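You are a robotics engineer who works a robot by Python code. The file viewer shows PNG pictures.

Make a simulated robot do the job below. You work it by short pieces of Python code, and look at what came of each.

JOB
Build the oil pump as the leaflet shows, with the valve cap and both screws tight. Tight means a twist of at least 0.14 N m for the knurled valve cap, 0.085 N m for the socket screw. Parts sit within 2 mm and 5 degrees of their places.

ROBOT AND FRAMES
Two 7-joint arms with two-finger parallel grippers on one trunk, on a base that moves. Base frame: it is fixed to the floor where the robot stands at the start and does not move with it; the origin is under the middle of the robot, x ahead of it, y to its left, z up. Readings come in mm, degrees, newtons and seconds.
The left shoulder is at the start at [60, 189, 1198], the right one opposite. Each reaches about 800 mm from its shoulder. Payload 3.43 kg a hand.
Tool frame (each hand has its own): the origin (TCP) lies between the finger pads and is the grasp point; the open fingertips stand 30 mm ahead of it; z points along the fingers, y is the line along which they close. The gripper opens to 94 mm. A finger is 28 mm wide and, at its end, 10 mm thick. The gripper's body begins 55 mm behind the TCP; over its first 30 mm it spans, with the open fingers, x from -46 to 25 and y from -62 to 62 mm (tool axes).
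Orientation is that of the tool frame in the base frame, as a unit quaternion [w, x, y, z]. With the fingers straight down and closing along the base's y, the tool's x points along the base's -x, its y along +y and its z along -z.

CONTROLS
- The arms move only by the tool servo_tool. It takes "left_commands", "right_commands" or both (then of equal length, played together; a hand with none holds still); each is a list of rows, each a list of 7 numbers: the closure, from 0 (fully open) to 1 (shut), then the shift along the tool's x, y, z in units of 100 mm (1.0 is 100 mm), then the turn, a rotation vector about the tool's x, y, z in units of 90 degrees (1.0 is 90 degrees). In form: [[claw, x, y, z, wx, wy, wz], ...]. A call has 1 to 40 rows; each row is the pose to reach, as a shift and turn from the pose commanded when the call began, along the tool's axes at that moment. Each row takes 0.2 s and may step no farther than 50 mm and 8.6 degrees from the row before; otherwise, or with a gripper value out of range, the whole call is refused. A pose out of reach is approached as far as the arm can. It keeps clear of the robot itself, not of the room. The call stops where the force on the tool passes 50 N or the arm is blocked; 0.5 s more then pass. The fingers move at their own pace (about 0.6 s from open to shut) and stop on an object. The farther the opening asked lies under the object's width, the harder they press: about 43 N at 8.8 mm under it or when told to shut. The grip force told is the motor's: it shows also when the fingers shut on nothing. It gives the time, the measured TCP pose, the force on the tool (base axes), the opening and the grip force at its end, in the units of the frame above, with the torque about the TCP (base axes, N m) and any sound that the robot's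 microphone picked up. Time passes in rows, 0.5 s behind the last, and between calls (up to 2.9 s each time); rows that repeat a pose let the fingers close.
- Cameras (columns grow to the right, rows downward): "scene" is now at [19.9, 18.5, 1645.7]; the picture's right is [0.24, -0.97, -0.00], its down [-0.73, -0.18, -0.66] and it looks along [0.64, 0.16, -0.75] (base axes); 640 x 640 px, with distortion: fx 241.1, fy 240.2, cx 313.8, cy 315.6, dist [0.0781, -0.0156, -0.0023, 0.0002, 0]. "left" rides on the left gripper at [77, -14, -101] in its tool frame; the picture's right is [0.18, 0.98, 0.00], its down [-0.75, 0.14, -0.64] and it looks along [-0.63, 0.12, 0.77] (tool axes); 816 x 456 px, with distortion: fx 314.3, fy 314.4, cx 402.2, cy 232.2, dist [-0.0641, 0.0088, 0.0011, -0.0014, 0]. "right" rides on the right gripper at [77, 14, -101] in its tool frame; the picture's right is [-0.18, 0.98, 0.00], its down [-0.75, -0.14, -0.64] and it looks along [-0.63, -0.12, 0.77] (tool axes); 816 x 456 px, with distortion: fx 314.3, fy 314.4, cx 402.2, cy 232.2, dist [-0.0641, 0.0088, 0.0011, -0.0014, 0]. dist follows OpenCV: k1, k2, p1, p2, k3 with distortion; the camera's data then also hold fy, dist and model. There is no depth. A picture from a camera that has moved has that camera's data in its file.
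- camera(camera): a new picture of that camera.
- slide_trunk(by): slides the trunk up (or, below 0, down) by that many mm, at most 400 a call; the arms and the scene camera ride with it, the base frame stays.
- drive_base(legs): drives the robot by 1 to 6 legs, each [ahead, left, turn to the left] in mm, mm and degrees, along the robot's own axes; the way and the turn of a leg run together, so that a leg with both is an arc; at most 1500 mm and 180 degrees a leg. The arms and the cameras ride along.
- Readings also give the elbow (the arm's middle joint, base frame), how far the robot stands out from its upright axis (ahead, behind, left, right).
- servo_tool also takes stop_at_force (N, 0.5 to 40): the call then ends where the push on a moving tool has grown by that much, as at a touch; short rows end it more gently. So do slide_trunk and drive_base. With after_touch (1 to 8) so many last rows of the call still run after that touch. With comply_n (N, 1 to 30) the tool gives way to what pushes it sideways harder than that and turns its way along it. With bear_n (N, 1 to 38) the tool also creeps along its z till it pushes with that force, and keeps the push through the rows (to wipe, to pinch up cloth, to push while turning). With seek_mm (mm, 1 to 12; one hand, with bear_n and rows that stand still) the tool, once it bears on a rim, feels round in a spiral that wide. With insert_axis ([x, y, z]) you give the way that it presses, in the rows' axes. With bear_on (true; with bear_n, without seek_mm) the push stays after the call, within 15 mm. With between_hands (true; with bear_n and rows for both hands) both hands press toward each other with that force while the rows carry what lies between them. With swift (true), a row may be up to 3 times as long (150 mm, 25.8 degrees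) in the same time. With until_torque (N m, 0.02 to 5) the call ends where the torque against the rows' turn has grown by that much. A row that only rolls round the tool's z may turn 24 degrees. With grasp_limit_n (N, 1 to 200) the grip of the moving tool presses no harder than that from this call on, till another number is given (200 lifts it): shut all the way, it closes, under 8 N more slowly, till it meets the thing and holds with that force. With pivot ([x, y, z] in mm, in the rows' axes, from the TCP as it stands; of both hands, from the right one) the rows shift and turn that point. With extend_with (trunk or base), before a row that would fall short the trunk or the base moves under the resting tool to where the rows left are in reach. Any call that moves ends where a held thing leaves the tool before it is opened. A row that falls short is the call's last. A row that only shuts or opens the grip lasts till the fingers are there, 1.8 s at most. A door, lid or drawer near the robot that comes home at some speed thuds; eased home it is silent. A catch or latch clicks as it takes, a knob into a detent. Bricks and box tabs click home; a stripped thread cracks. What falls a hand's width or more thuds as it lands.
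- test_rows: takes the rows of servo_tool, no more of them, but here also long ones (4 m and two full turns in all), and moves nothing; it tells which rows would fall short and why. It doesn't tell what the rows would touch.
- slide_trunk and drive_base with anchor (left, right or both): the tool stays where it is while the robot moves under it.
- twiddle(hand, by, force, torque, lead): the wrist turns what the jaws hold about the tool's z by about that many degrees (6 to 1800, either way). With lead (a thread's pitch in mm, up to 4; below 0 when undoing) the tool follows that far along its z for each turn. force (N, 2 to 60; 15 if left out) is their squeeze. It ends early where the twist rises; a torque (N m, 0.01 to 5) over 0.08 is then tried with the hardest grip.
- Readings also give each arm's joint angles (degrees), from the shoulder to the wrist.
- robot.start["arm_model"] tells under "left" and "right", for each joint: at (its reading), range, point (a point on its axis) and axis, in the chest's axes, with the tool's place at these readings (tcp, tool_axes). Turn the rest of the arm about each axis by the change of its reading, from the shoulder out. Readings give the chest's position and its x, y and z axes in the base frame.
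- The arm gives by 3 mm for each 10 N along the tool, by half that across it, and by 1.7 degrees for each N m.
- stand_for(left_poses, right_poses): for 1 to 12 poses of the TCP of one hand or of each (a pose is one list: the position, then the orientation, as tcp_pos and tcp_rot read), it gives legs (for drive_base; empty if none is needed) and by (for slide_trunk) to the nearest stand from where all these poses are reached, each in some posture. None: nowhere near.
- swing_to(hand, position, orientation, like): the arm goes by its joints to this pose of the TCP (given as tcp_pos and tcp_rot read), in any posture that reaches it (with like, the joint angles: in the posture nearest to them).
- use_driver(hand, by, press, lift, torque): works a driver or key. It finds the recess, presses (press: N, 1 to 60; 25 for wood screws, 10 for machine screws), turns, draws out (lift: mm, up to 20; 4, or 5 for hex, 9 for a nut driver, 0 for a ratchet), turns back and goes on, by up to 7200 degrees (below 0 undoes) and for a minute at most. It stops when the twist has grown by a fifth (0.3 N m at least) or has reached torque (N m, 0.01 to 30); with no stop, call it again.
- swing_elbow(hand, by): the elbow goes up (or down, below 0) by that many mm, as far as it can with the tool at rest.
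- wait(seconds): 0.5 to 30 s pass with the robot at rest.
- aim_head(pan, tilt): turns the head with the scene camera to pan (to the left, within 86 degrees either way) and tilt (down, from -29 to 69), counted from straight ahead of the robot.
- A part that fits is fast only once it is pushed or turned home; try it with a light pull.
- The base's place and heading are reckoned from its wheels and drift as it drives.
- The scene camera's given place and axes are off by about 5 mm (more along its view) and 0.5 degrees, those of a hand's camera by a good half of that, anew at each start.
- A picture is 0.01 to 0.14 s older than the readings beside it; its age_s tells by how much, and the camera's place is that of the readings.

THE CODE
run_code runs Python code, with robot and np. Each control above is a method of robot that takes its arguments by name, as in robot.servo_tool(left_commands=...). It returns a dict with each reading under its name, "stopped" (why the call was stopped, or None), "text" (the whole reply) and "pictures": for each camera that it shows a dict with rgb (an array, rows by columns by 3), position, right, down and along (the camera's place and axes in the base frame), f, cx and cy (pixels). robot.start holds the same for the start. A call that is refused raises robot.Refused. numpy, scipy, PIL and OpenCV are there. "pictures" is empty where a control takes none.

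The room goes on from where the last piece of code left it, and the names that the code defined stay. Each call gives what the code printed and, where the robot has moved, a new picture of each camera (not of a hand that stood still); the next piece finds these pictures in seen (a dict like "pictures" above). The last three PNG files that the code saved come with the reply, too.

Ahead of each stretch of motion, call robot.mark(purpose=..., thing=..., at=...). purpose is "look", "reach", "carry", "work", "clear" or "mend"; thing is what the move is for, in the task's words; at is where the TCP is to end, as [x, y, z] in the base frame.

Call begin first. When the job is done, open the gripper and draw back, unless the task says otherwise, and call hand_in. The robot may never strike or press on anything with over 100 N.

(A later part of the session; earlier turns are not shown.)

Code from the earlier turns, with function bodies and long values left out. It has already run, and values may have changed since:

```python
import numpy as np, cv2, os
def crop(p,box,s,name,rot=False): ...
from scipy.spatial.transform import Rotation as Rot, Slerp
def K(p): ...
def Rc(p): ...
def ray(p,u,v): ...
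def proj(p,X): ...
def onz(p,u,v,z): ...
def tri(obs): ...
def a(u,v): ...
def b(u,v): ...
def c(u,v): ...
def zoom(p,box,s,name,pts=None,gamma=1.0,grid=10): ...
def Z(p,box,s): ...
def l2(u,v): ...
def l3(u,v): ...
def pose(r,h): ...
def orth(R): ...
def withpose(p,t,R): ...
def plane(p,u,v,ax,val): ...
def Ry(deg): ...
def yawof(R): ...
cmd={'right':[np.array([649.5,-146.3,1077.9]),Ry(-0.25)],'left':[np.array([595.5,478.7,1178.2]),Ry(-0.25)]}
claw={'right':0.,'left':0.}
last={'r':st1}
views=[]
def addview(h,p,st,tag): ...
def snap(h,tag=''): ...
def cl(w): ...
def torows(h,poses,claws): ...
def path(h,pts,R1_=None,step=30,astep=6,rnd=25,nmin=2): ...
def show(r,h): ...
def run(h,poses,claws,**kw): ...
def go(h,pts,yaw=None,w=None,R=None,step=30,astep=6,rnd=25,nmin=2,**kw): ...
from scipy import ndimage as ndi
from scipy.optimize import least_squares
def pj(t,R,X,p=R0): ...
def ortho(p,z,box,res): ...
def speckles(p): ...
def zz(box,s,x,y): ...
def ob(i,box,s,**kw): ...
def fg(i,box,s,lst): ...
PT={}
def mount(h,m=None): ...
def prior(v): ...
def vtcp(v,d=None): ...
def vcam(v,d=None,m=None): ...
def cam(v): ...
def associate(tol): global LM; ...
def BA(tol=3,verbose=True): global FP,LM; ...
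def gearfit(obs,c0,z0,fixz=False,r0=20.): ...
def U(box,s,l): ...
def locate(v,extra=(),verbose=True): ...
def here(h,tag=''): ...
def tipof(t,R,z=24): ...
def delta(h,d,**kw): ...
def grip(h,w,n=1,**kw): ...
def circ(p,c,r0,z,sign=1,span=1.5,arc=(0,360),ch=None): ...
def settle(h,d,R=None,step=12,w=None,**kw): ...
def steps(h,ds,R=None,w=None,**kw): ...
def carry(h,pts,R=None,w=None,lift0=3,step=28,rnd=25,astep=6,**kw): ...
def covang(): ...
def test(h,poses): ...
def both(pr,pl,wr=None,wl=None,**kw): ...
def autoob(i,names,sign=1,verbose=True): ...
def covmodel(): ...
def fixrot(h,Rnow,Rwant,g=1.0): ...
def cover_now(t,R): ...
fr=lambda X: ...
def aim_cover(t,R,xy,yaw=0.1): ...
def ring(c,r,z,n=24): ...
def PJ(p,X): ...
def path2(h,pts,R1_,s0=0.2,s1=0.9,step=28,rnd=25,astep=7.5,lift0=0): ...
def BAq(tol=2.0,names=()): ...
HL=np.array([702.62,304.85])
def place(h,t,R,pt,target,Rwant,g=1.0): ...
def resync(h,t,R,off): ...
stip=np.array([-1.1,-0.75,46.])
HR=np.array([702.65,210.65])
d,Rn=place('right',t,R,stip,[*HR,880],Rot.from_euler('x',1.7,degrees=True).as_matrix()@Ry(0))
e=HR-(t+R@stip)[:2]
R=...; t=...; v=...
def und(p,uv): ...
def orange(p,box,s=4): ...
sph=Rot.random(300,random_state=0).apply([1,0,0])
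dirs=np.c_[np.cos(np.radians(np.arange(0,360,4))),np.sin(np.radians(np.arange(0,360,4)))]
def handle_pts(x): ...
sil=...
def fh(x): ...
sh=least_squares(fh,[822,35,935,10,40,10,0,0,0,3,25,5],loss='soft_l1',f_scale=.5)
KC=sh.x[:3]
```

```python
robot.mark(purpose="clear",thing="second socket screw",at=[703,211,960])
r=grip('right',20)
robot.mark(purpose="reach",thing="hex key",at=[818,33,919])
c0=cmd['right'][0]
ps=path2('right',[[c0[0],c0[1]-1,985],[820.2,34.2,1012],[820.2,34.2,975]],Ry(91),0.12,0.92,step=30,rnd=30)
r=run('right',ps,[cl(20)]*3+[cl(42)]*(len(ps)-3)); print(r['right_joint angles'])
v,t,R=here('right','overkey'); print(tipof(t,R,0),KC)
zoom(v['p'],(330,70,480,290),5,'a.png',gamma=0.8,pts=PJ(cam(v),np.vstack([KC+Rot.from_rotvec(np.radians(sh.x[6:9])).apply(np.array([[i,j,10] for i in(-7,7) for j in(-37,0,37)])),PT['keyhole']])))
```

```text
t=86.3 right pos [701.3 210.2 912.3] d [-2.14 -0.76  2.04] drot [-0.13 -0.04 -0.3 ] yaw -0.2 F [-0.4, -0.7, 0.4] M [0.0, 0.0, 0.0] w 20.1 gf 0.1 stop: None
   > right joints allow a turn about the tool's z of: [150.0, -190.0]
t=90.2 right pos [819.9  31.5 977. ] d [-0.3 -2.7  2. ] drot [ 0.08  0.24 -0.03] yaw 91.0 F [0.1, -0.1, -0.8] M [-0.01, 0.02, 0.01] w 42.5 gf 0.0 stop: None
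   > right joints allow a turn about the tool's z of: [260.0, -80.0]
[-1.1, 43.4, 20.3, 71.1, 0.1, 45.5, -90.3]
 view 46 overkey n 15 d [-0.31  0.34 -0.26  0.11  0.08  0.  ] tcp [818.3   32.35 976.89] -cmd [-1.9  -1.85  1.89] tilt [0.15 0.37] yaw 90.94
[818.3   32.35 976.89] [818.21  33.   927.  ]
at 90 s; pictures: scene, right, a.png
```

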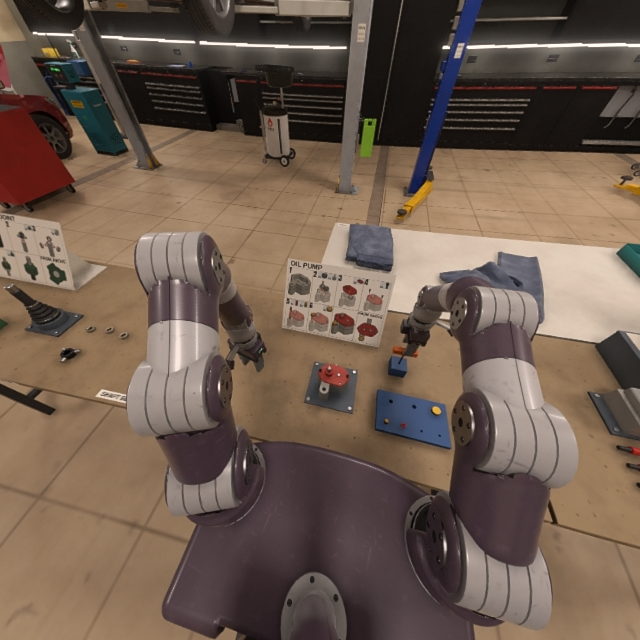

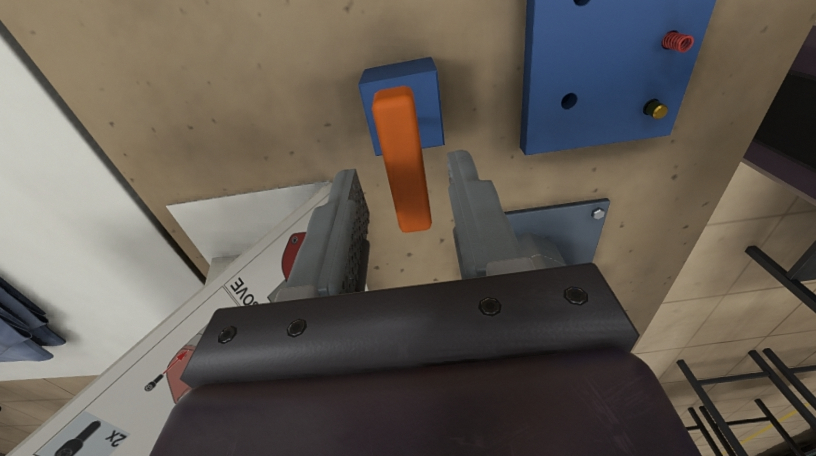

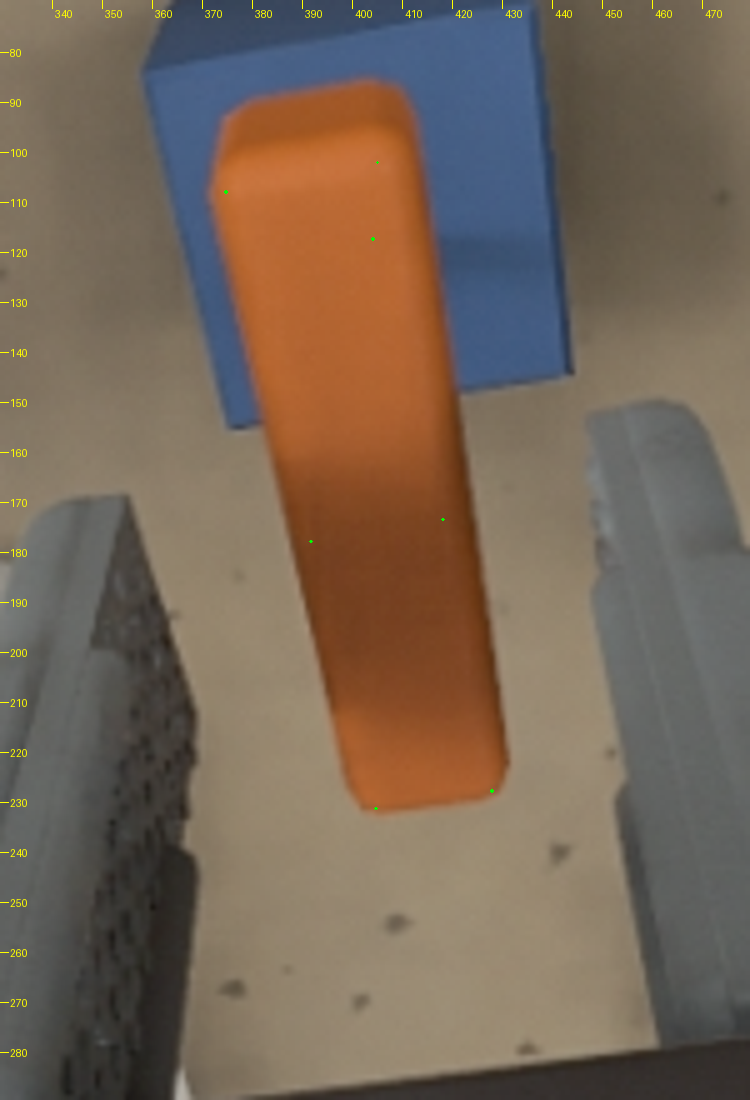

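```python
BAq(2,['keyhole'])
def orange(p,box,s=4):
    im=cv2.resize(p['rgb'][box[1]:box[3],box[0]:box[2]].astype(np.float32),None,fx=s,fy=s,interpolation=cv2.INTER_CUBIC)
    m=(im[...,0]/(im[...,1]+1)>1.5)&(im[...,0]>25); lab,n=ndi.label(m); m=lab==(np.argmax(np.bincount(lab.ravel())[1:])+1)
    c_=max(cv2.findContours(m.astype(np.uint8),cv2.RETR_EXTERNAL,cv2.CHAIN_APPROX_NONE)[0],key=len)[:,0]
    return und(p,(c_+.5)/s-.5+box[:2])
sil=[(cam(views[i]),orange(views[i]['p'],bx)) for i,bx in[(18,(60,340,200,420)),(1,(10,170,100,215)),(20,(80,315,150,370)),(17,(90,315,205,385)),(46,(360,75,445,245))]]
sh=least_squares(fh,sh.x,loss='soft_l1',f_scale=.5); print(sh.x,sh.fun.reshape(5,-1).std(1))
t,R=vtcp(views[46]); print(t,Rot.from_matrix(R@Ry(90).T).as_rotvec(degrees=True))
p=cam(views[46]); cs=np.array([onz(p,*zz((330,70),5,*q),850) for q in[(142,72),(229,430),(567,374)]]); print(cs,(cs[0]+cs[2])/2)
```

```text
table 799.59 mR [-1.02 -0.4  -4.14  0.01  0.01 -0.  ] {'keyhole': array([817.81,  33.64, 849.89])}
[818.06  33.17 926.7    9.71  39.98  10.66  -0.     0.33   0.2    4.34  26.82   2.72] [0.44 0.27 0.36 1.54 0.16]
[818.32  32.29 976.96] [0.14 0.36 0.94]
[[845.45   4.75 850.  ]
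 [845.56  60.13 850.  ]
 [791.36  59.78 850.  ]] [818.41  32.26 850.  ]
at 90 s; pictures: none, as the robot has not moved
```

```python
KC=sh.x[:3].copy()
d,Rn=place('right',t,R,np.zeros(3),[KC[0],KC[1]-0.3,919],Ry(90.2),g=0.8)
r=settle('right',d,R=Rn,step=18,w=36)
v,t,R=here('right','atkey'); print(tipof(t,R,-8),KC)
if np.linalg.norm(tipof(t,R,-8)[:2]-KC[:2])<0.9 and abs(r['right_ft_force'][2])<3:
    r=grip('right',0); v,t,R=here('right','gripkey'); gv=v; print(R.T@(KC-t),R.T@(PT['keyhole']-t))
zoom(v['p'],(330,90,480,290),5,'a.png',gamma=0.8,pts=PJ(cam(v),[PT['keyhole']]))
```

```text
t=91.5 right pos [818.9  33.7 917.7] d [-1.04 -1.08  0.66] drot [ 0.19  0.37 -0.09] yaw 90.3 F [-0.2, 0.6, -0.6] M [0.01, -0.01, 0.0] w 36.3 gf 0.0 stop: None
   > right joints allow a turn about the tool's z of: [260.0, -80.0]
 view 47 atkey n 14 d [ 0.38 -0.7   0.29  0.05  0.07 -0.01] tcp [818.51  33.17 918.23] -cmd [-1.43 -1.61  1.2 ] tilt [0.13 0.12] yaw 90.39
[818.53  33.15 926.23] [818.06  33.17 926.7 ]
t=92.1 right pos [819.3  33.2 918.5] d [-0.64 -1.58  1.46] drot [0.19 0.37 0.08] yaw 90.5 F [0.9, -0.1, 0.4] M [0.01, -0.04, -0.02] w 23.6 gf 43.0 stop: None
   > right joints allow a turn about the tool's z of: [260.0, -80.0]
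 view 48 gripkey n 15 d [ 0.19 -0.47  0.03  0.03  0.06 -0.04] tcp [818.87  32.52 918.39] -cmd [-1.07 -2.26  1.36] tilt [0.13 0.13] yaw 90.41
[-0.68  0.82 -8.31] [-0.97  0.9  68.51]
at 92 s; pictures: scene, right, a.png
```

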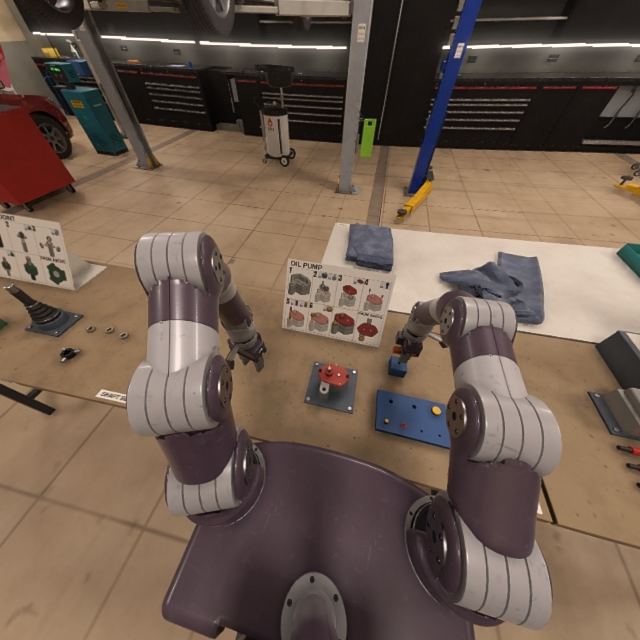

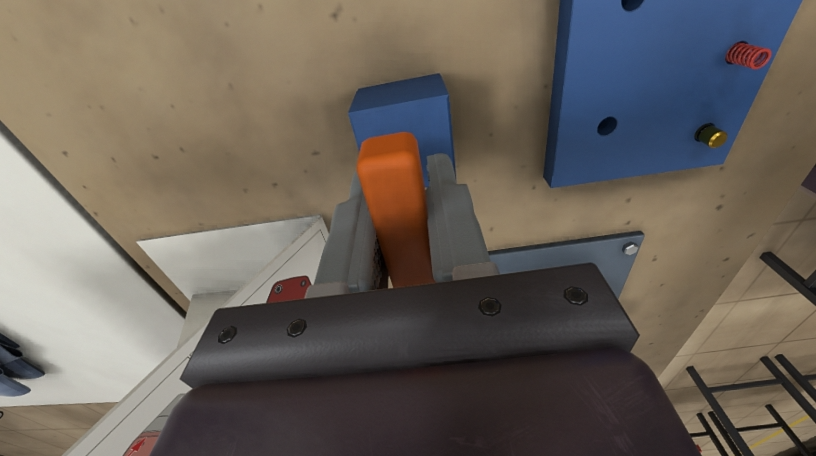

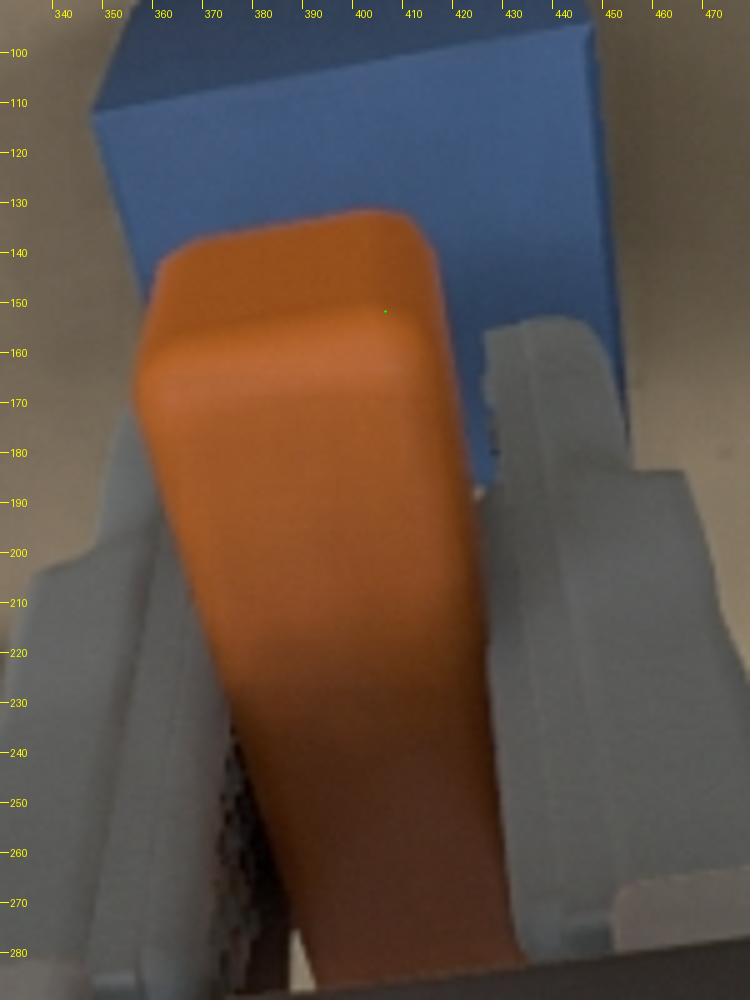

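```python
robot.mark(purpose="carry",thing="hex key",at=[703,305,1005])
key_home=(vtcp(gv)[0].copy(),vtcp(gv)[1].copy(),cmd['right'][0].copy(),cmd['right'][1].copy())
c0=cmd['right'][0]
ps=path2('right',[[c0[0]-0.6,c0[1],1046],[704.3,305.8,1046],[704.3,305.8,1013]],Rot.from_rotvec(np.radians([0,-0.1,0])).as_matrix()@Ry(90),0.4,0.9,step=28,rnd=30,lift0=3)
r=run('right',ps,[1.]*len(ps)); print(r['right_joint angles'])
v,t,R=here('right','keyHL'); autoob(v['i'],['valve']); t,R=locate(v); vl,_,_=here('left','sidekeyHL')
ax=[t+R@np.array([-0.8,0.2,z]) for z in (30,50,70,90,100,110,120)]
zoom(v['p'],(360,70,450,160),11,'a.png',gamma=0.6,pts=PJ(cam(v),ax))
zoom(vl['p'],(60,200,190,340),8,'b.png',gamma=0.6,pts=PJ(cam(vl),ax))
```

```text
t=97.0 right pos [ 703.   304.8 1014.1] d [-1.3 -1.   1.1] drot [ 0.    0.1  -0.08] yaw 89.9 F [1.2, -0.4, -0.3] M [0.01, -0.02, 0.03] w 23.6 gf 42.6 stop: None
   > right joints allow a turn about the tool's z of: [220.0, -120.0]
[-37.4, 34.4, 21.9, 77.9, 0.2, 45.6, -52.9]
 view 49 keyHL n 24 d [-0.45  0.04  1.07  0.03  0.01 -0.05] tcp [ 702.22  304.45 1014.91] -cmd [-2.08 -1.35  1.91] tilt [0.1  0.05] yaw 89.88
49 valve [645.62 280.05   6.49   0.19]
 view 49 keyHL n 25 d [-0.43 -0.11  1.05  0.06  0.01 -0.04] tcp [ 702.24  304.29 1014.89] -cmd [-2.06 -1.51  1.89] tilt [0.14 0.05] yaw 89.89
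 view 50 sidekeyHL n 53 d [-0.42 -0.66 -0.36 -0.    0.   -0.02] tcp [636.78 510.97 980.05] -cmd [-3.22  0.97  0.05] tilt [-0.08  0.22] yaw -15.02
at 97 s; pictures: scene, right, a.png, b.png
```

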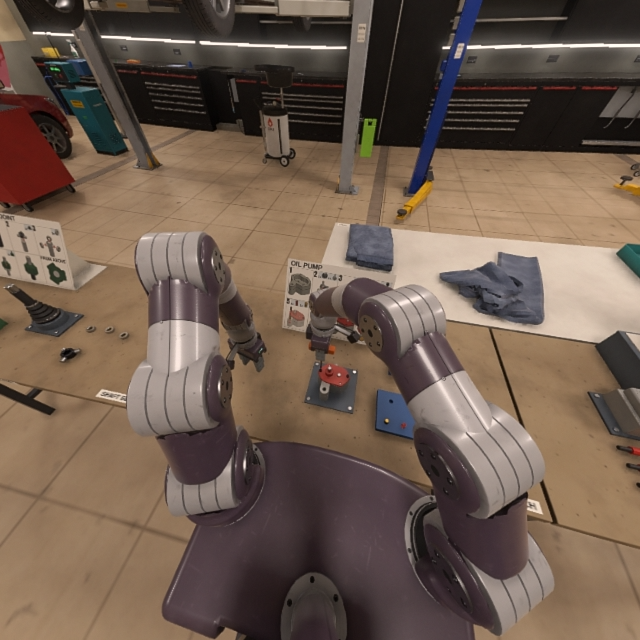

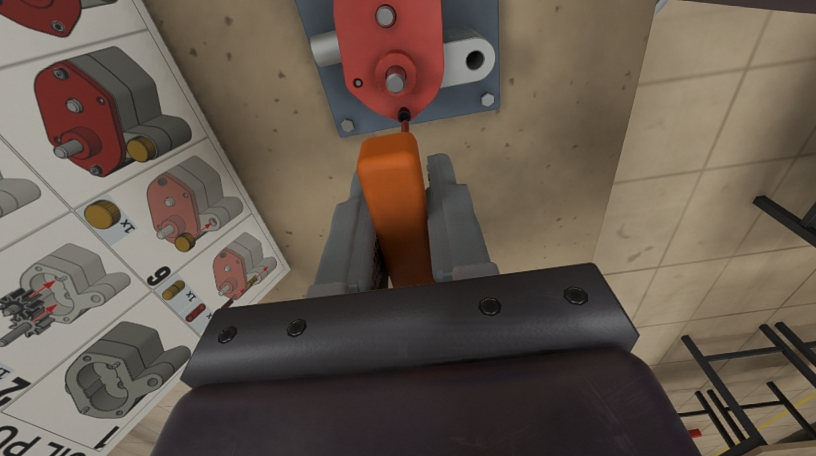

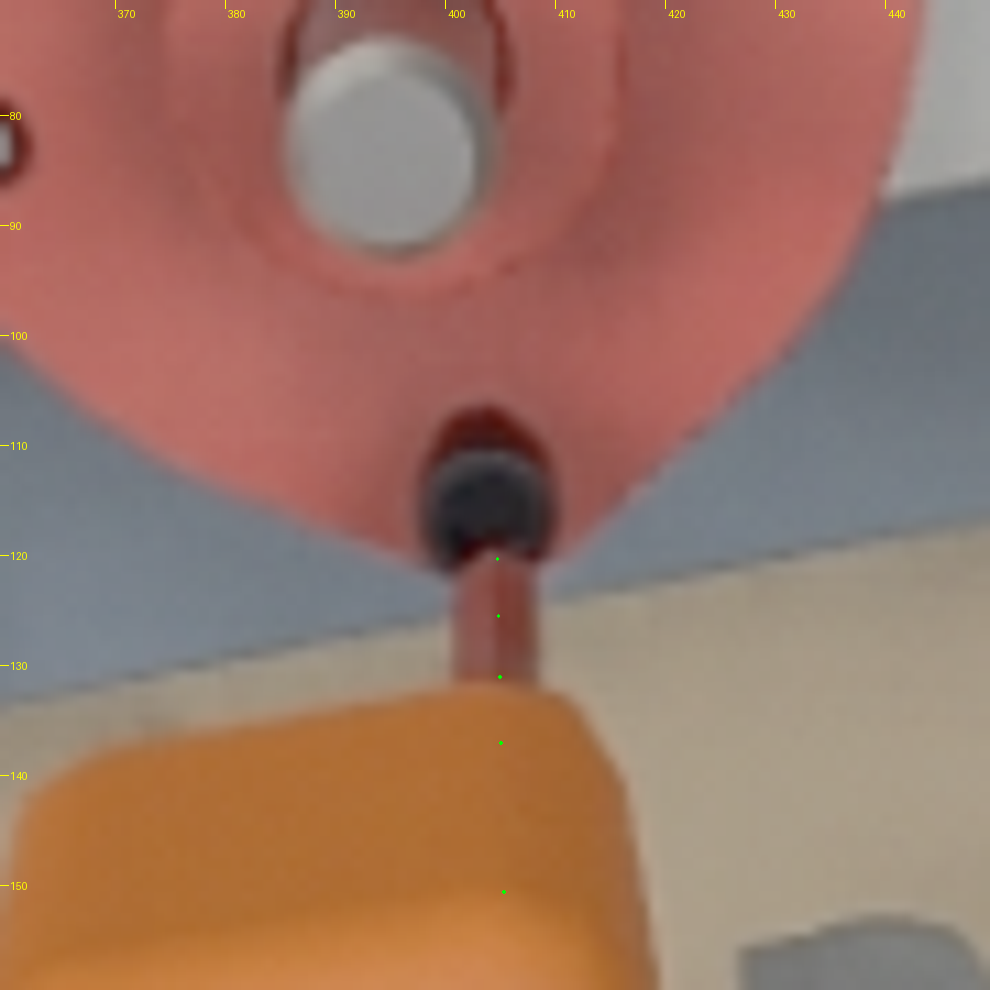

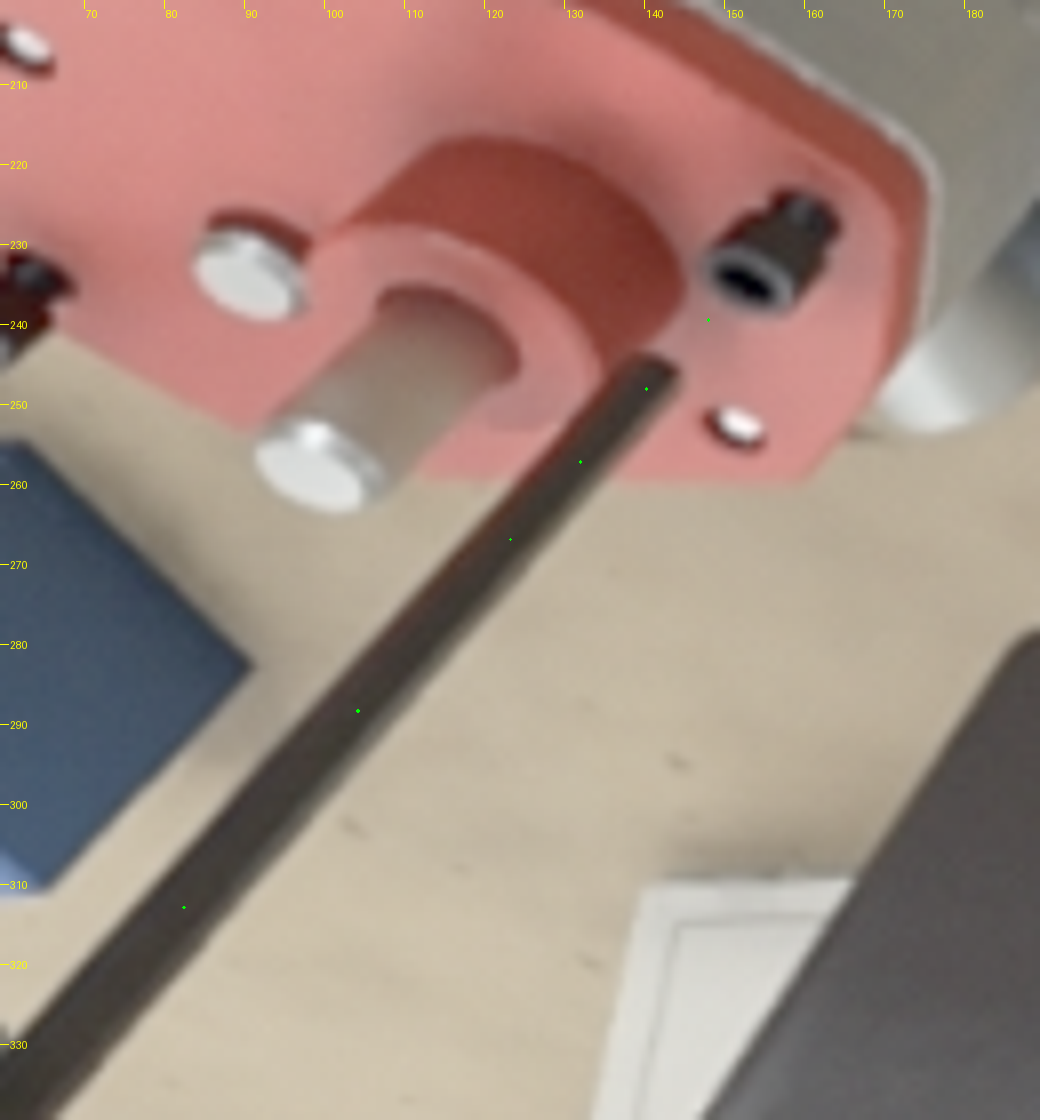

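```python
tip,res=tri([(cam(v),*zz((360,70),11,495,585)),(cam(vl),*zz((60,200),8,654,370))]); ktip=R.T@(tip-t); print(tip,res,ktip)
hd,res=tri([(cam(v),*zz((360,70),11,487,511)),(cam(vl),*zz((60,200),8,750,279))]); print(hd,res)
d,Rn=place('right',t,R,ktip,[(hd[0]+HL[0])/2,(hd[1]+HL[1])/2,893],Ry(90),g=0.5); print(d)
r=settle('right',d,R=Rn,step=8)
v,t,R=here('right','keyHL2'); autoob(v['i'],['valve']); t,R=locate(v); print('tip',t+R@ktip)
```

```text
[701.95 304.35 902.17] [0.0, 0.0] [  0.22   0.2  112.72]
[702.58 304.73 887.64] [0.1, 0.1]
[ 0.6   0.58 -9.17]
t=97.7 right pos [ 703.4  306.3 1004.2] d [-1.5  -0.08  0.37] drot [ 0.07  0.12 -0.14] yaw 89.9 F [0.2, 0.4, -1.0] M [-0.01, -0.01, 0.0] w 23.6 gf 42.6 stop: None
   > right joints allow a turn about the tool's z of: [220.0, -120.0]
 view 51 keyHL2 n 23 d [ 0.36 -0.15  0.72 -0.01 -0.07 -0.08] tcp [ 702.92  305.56 1005.82] -cmd [-1.99 -0.82  1.98] tilt [ 0.06 -0.03] yaw 89.86
51 valve [645.47 280.26   6.5    0.12]
 view 51 keyHL2 n 24 d [ 0.52 -0.44  0.68  0.06 -0.05 -0.06] tcp [ 703.07  305.26 1005.77] -cmd [-1.83 -1.11  1.94] tilt [ 0.13 -0.01] yaw 89.87
tip [702.89 305.31 893.05]
at 98 s; pictures: scene, right
```

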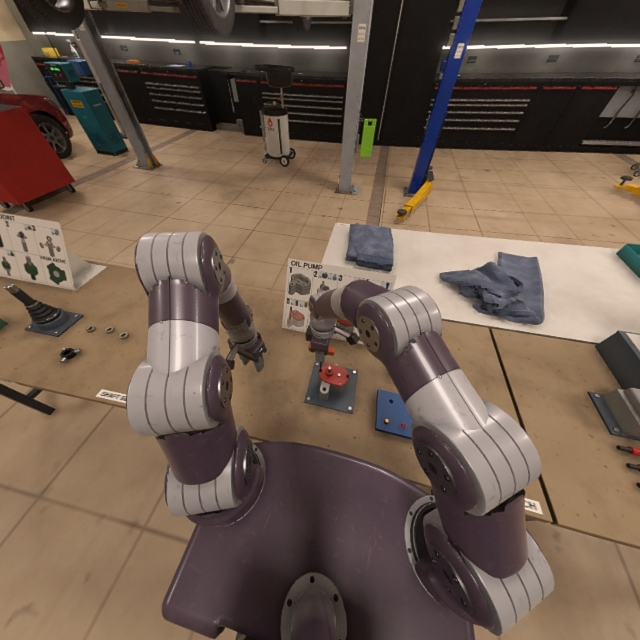

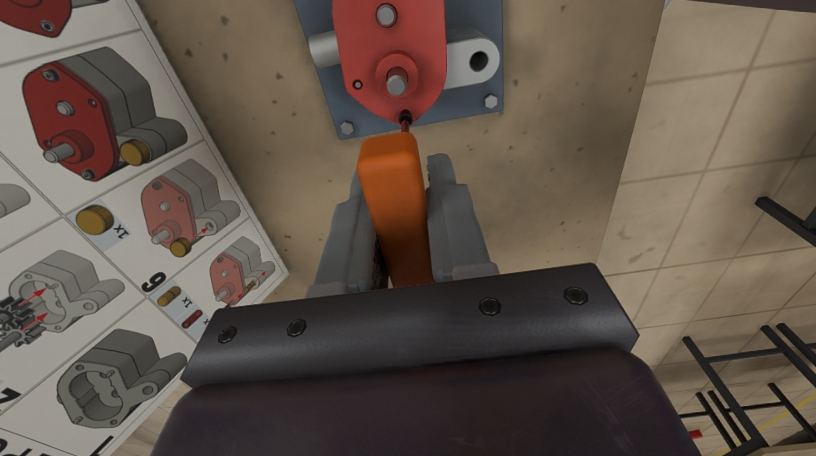

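```python
robot.mark(purpose="work",thing="first socket screw",at=[703,305,992])
r=robot.use_driver(hand='right',by=2600,press=10,lift=5,torque=0.2); last['r']=r
print(r['text'])
v,t,R=here('right','drvL'); print('tip',t+R@ktip)
vl,_,_=here('left','sidedrvL')
zoom(vl['p'],(120,200,190,270),14,'b.png',gamma=0.6,pts=PJ(cam(vl),np.vstack([ring(HL,4.75,883),t+R@ktip])))
```

```text
time: 157.9
left_tcp_pos: [637.5, 511.3, 980.1]
left_tcp_rot: [-0.002, 0.13, 0.991, -0.001]
left_ft_force: [-0.2, -0.7, -0.6]
left_moment: [0.0, 0.0, -0.01]
left_grip_width: 42.3
left_grip_force: 0.0
left_joint angles: [19.8, 20.4, 25.4, 114.3, -0.2, 20.0, -34.3]
left_elbow: [518.7, 467.8, 1426.3]
right_tcp_pos: [702.4, 306.6, 1003.3]
right_tcp_rot: [0.003, 0.773, 0.634, -0.005]
right_ft_force: [0.0, -0.2, 0.0]
right_moment: [0.01, 0.02, -0.01]
right_grip_width: 23.6
right_grip_force: 42.9
right_joint angles: [-37.7, 35.3, 24.0, 75.6, -0.4, 45.6, 139.0]
right_elbow: [527.9, 176.4, 1376.6]
trunk travel left (down, up): [-766.0, 224.0]
robot x, y, heading: [273.7, 217.4, -0.2]
stands out: [482.0, 243.0, 351.0, 279.0]
chest position: [276.9, 216.6, 1193.6]
chest axes: [[1.0, -0.0062, -0.0016], [0.0062, 1.0, -0.0012], [0.0016, 0.0011, 1.0]]
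head pan, tilt: [13.7, 48.5]
turned: 421.0
 view 52 drvL n 28 d [-0.02 -0.32 -0.03  0.05  0.05 -0.1 ] tcp [ 702.78  305.57 1002.91] -cmd [-2.13 -0.81 -0.92] tilt [-0.6   0.31] yaw -101.36
tip [702.41 304.56 890.19]
 view 53 sidedrvL n 54 d [-0.46 -0.77 -0.35  0.   -0.01 -0.03] tcp [636.74 510.76 980.26] -cmd [-3.26  0.76  0.26] tilt [-0.07  0.21] yaw -15.03
at 158 s; pictures: scene, right, b.png
```

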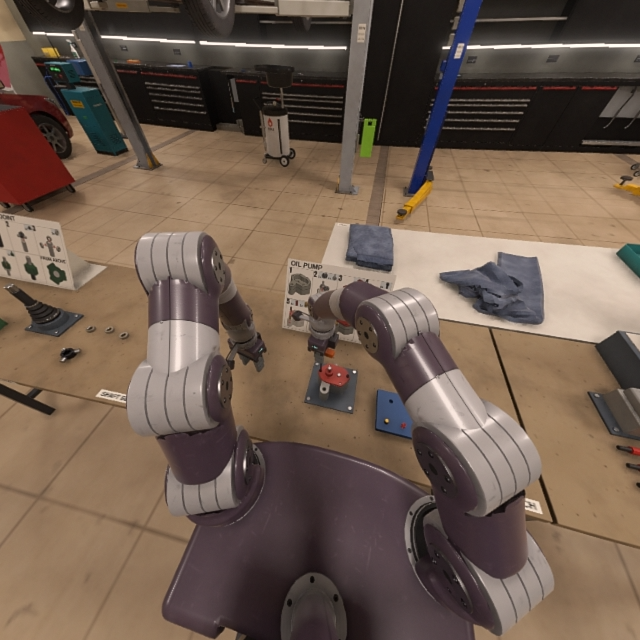

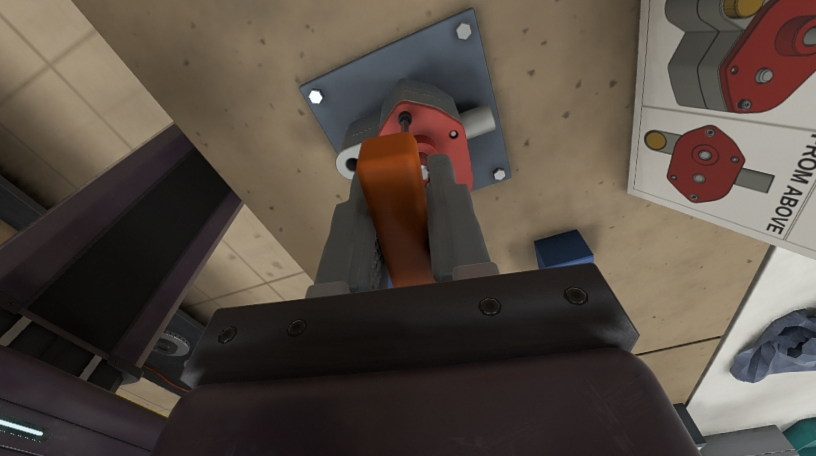

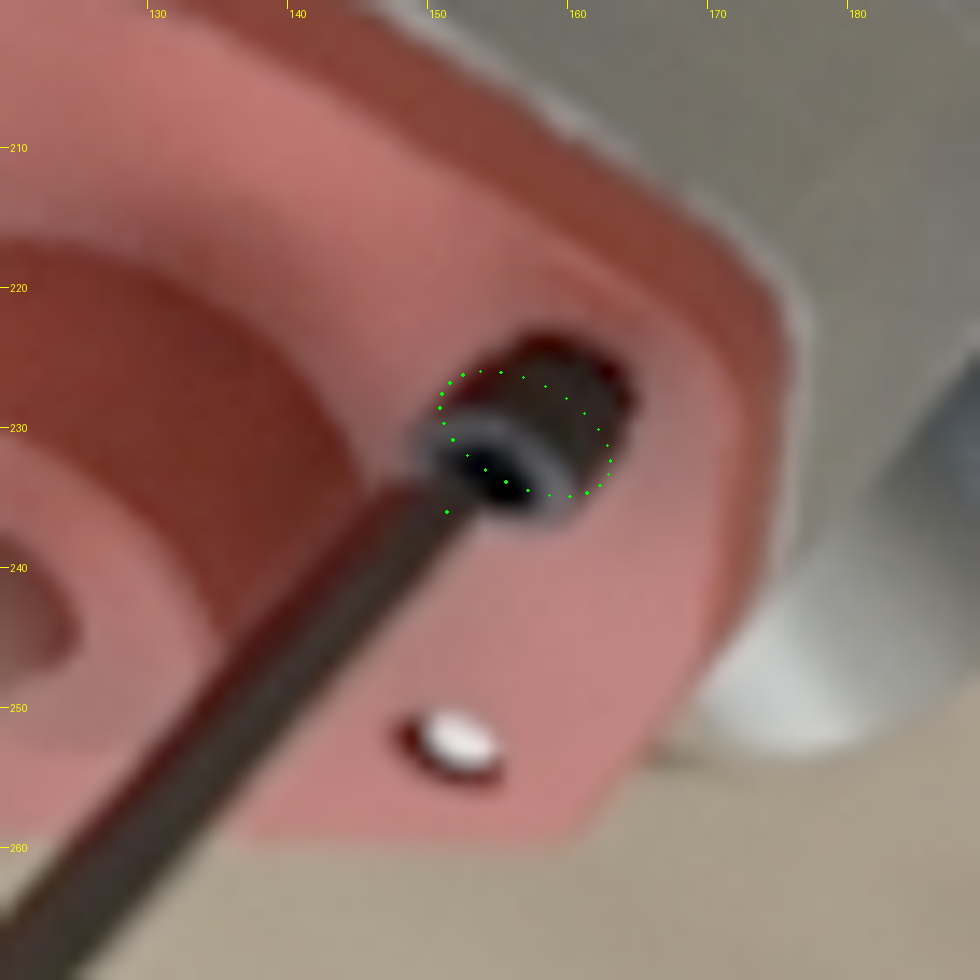

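```python
print(r['stopped'])
cmd['right']=[t-np.array([-1.9,-0.9,1.5]),R.copy()]
def roll(h,angs,dz=None,dry=False,**kw):
    dz=np.zeros(len(angs)) if dz is None else dz
    rows=[[claw[h],0.,0.,float(z)/100,0.,0.,float(a_)/90] for a_,z in zip(angs,dz)]
    if dry: return robot.test_rows(**{h+'_commands':rows})['text']
    r=robot.servo_tool(**{h+'_commands':rows},**kw); last['r']=r
    c0,Ra=cmd[h]; cmd[h]=[c0+Ra[:,2]*dz[-1],Ra@Rot.from_euler('z',angs[-1],degrees=True).as_matrix()]
    if r['stopped']:
        Rm=pose(r,h)[1]; a_=Rot.from_matrix(cmd[h][1].T@Rm).as_rotvec()[2]; cmd[h][1]=cmd[h][1]@Rot.from_euler('z',a_).as_matrix()
    show(r,h); print('   joints',r[h+'_joint angles']); return r
def ramp(total,mx):
    s=np.sign(total); T_=abs(total); n=int(np.ceil(T_/mx+1.0)); w=np.ones(n); w[0]=w[-1]=.5
    return list(s*np.cumsum(w)/w.sum()*T_)
tx=roll('right',ramp(-303,23.5),dry=True); print(tx)
if tx.startswith('every'):
    r=roll('right',ramp(-303,23.5))
    v,t,R=here('right','back1'); print('tip',t+R@ktip)
    vl,_,_=here('left','sideback1')
    zoom(v['p'],(380,100,430,140),18,'a.png',gamma=0.6,pts=PJ(cam(v),np.vstack([ring(HL,4.75,886.5),t+R@ktip])))
    zoom(vl['p'],(130,210,180,250),18,'b.png',gamma=0.6,pts=PJ(cam(vl),np.vstack([ring(HL,4.75,886.5),t+R@ktip])))
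```

```text
None
every row is in reach
t=161.3 right pos [ 703.9  306.5 1003.4] d [-0.78  0.03  1.99] drot [ 0.18  0.08 -0.07] yaw -158.4 F [0.4, 0.4, 0.0] M [-0.02, 0.02, -0.01] w 23.6 gf 43.2 stop: None
   > right joints allow a turn about the tool's z of: [330.0, 0.0]
   joints [-37.6, 35.4, 24.1, 75.2, -0.2, 45.9, -164.2]
 view 54 back1 n 46 d [-0.46  0.02  0.37  0.07  0.    0.08] tcp [ 703.34  305.54 1003.07] -cmd [-1.33 -0.93  1.66] tilt [-0.42  0.43] yaw -158.38
tip [702.78 304.62 890.35]
 view 55 sideback1 n 55 d [-0.41 -0.51 -0.39 -0.01  0.01 -0.01] tcp [636.79 511.02 980.01] -cmd [-3.21  1.02  0.01] tilt [-0.08  0.23] yaw -15.01
at 161 s; pictures: scene, right, a.png, b.png
```

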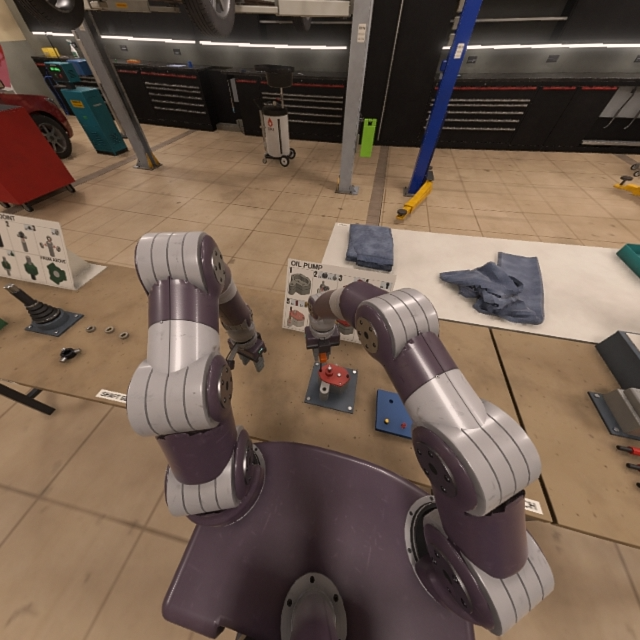

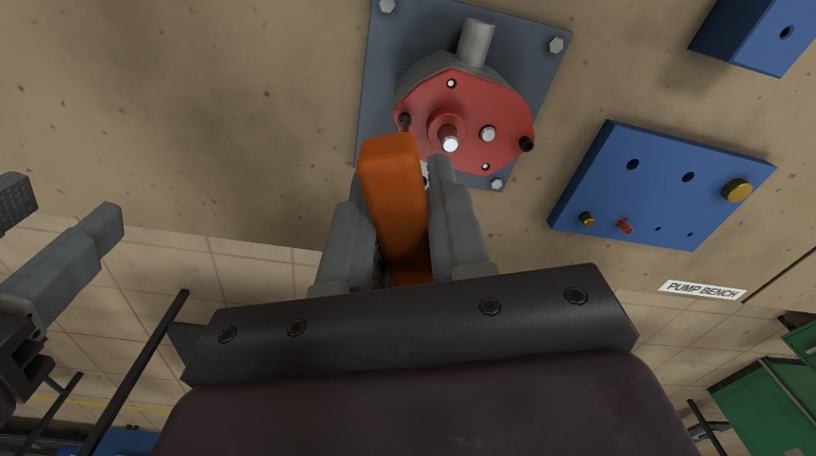

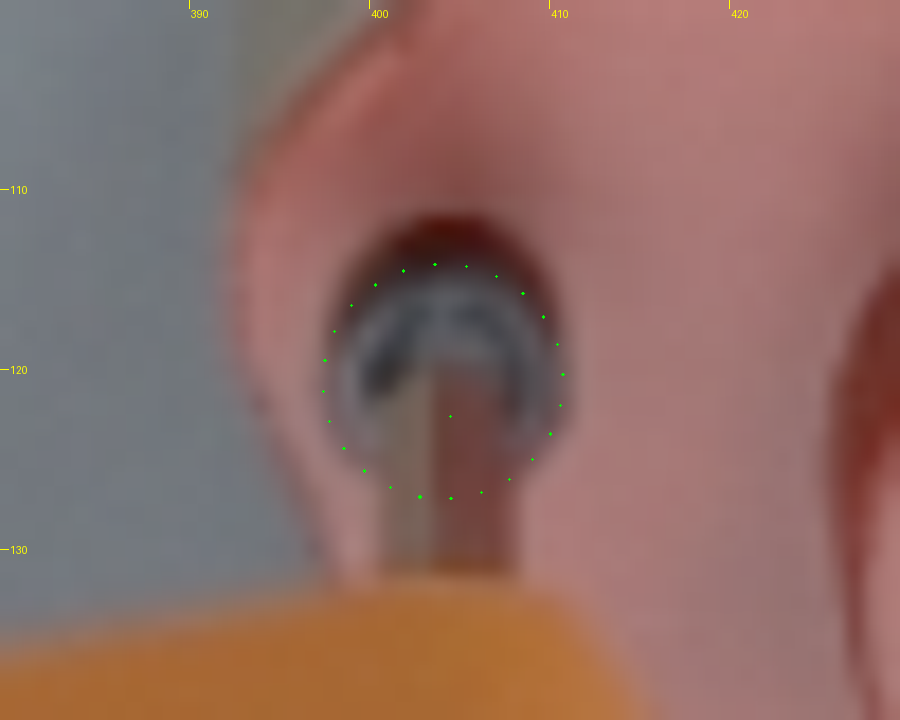

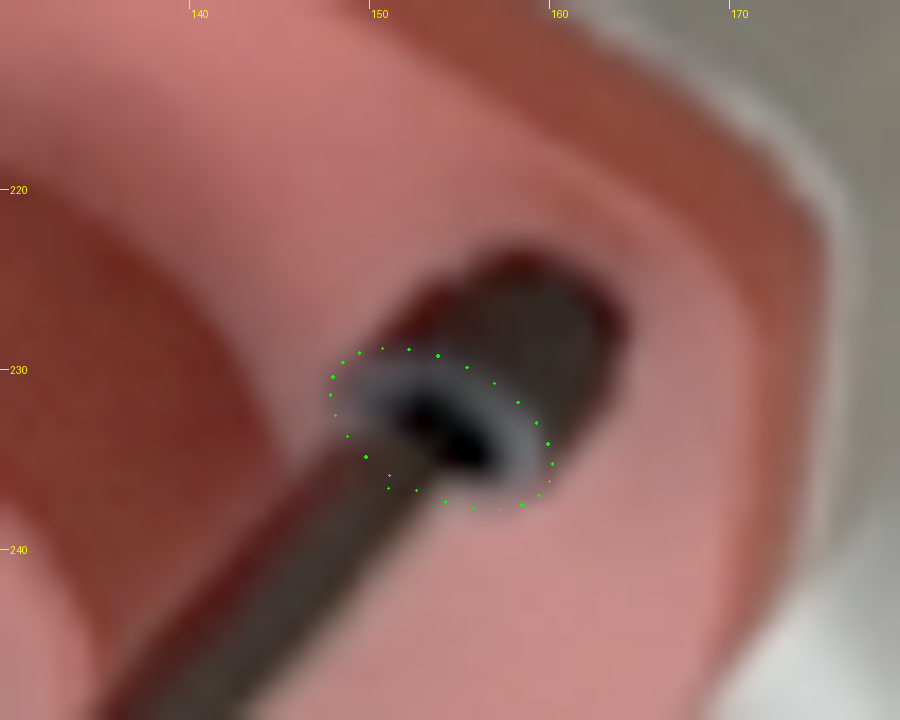

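```python
def keystate(tag,H,pics=True):
    v,t,R=here('right',tag); tp=t+R@ktip; print('   tip',tp,'err',H-tp[:2]); return v,t,R,tp
r=roll('right',[0,0,0,3,8,15],bear_n=8)
v,t,R,tp=keystate('in1',HL)
vl,_,_=here('left','sidein1')
zoom(vl['p'],(130,210,180,250),18,'b.png',gamma=0.6,pts=PJ(cam(vl),np.vstack([ring(HL,4.75,886.5),t+R@ktip])))
```

```text
t=162.9 right pos [703.  305.8 995. ] d [-1.68 -0.67 -6.41] drot [ 0.37 -0.2   0.25] yaw -173.1 F [0.0, -0.7, 5.4] M [0.0, -0.01, 0.05] w 23.6 gf 42.9 stop: None
   > right joints allow a turn about the tool's z of: [320.0, -20.0]
   joints [-37.6, 35.7, 24.7, 75.4, -0.2, 44.4, -149.5]
 view 56 in1 n 42 d [ 0.21 -0.06  0.9   0.03 -0.01  0.48] tcp [702.94 305.2  996.37] -cmd [-1.73 -1.27 -5.04] tilt [-0.22  0.1 ] yaw -172.65
   tip [702.99 304.61 883.65] err [-0.37  0.24]
 view 57 sidein1 n 53 d [-0.46 -0.65 -0.38 -0.   -0.   -0.02] tcp [636.64 510.89 980.08] -cmd [-3.36  0.89  0.08] tilt [-0.08  0.21] yaw -15.02
at 163 s; pictures: scene, right, b.png
```

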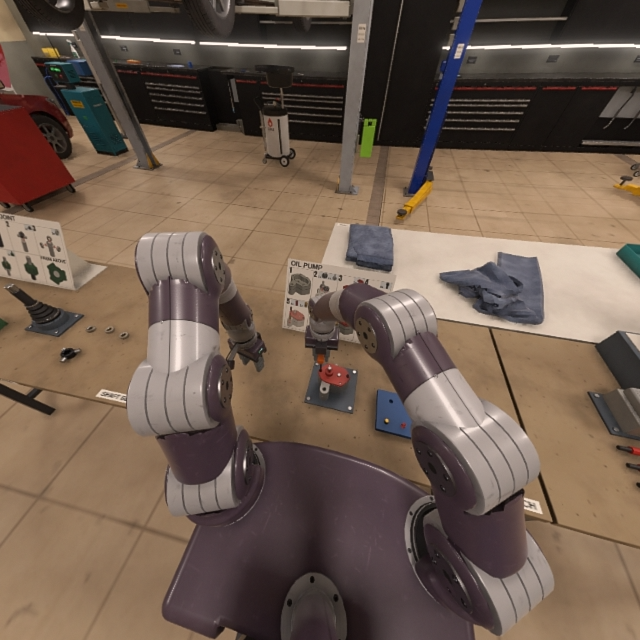

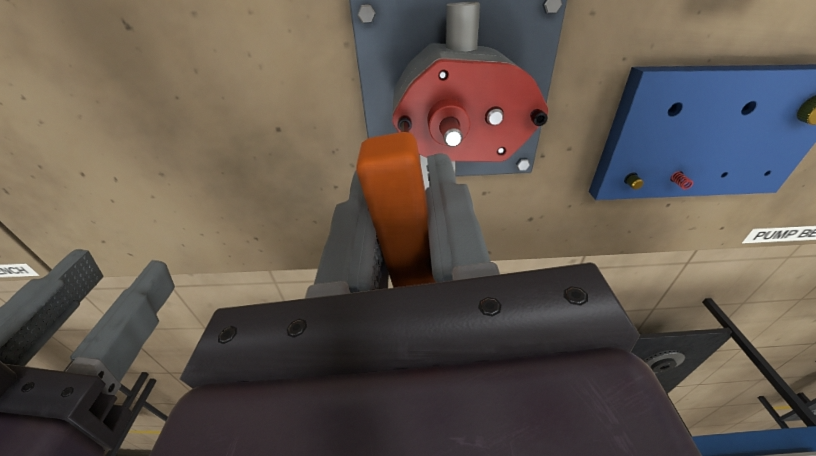

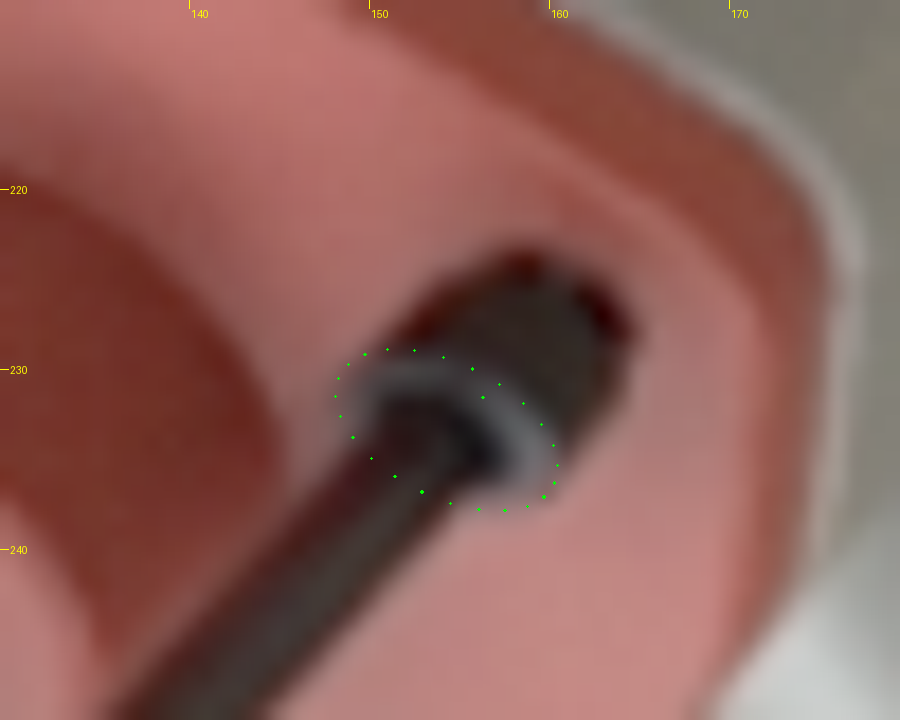

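```python
r=roll('right',ramp(300,20),bear_n=6,until_torque=0.12)
v,t,R,tp=keystate('fw1',HL)
vl,_,_=here('left','sidefw1')
zoom(vl['p'],(130,210,180,250),18,'b.png',gamma=0.6,pts=PJ(cam(vl),np.vstack([ring(HL,4.75,885.6),t+R@ktip])))
```

```text
t=166.5 right pos [703.6 305.4 995.4] d [-1.08 -1.07 -6.01] drot [0.67 0.43 0.36] yaw -113.0 F [0.4, 0.5, 5.2] M [0.04, 0.0, 0.0] w 23.6 gf 42.7 stop: None
   > right joints allow a turn about the tool's z of: [20.0, -320.0]
   joints [-37.3, 36.0, 24.7, 74.8, 0.5, 45.0, 149.6]
 view 58 fw1 n 30 d [ 0.06  0.21 -0.25 -0.07 -0.09  0.09] tcp [704.   305.16 995.41] -cmd [-0.67 -1.31 -6.  ] tilt [-0.03  0.64] yaw -112.91
   tip [703.01 305.22 882.69] err [-0.39 -0.37]
 view 59 sidefw1 n 54 d [-0.58 -0.67 -0.39  0.   -0.01 -0.02] tcp [636.72 510.76 980.11] -cmd [-3.28  0.76  0.11] tilt [-0.07  0.21] yaw -15.01
at 167 s; pictures: scene, right, b.png
```

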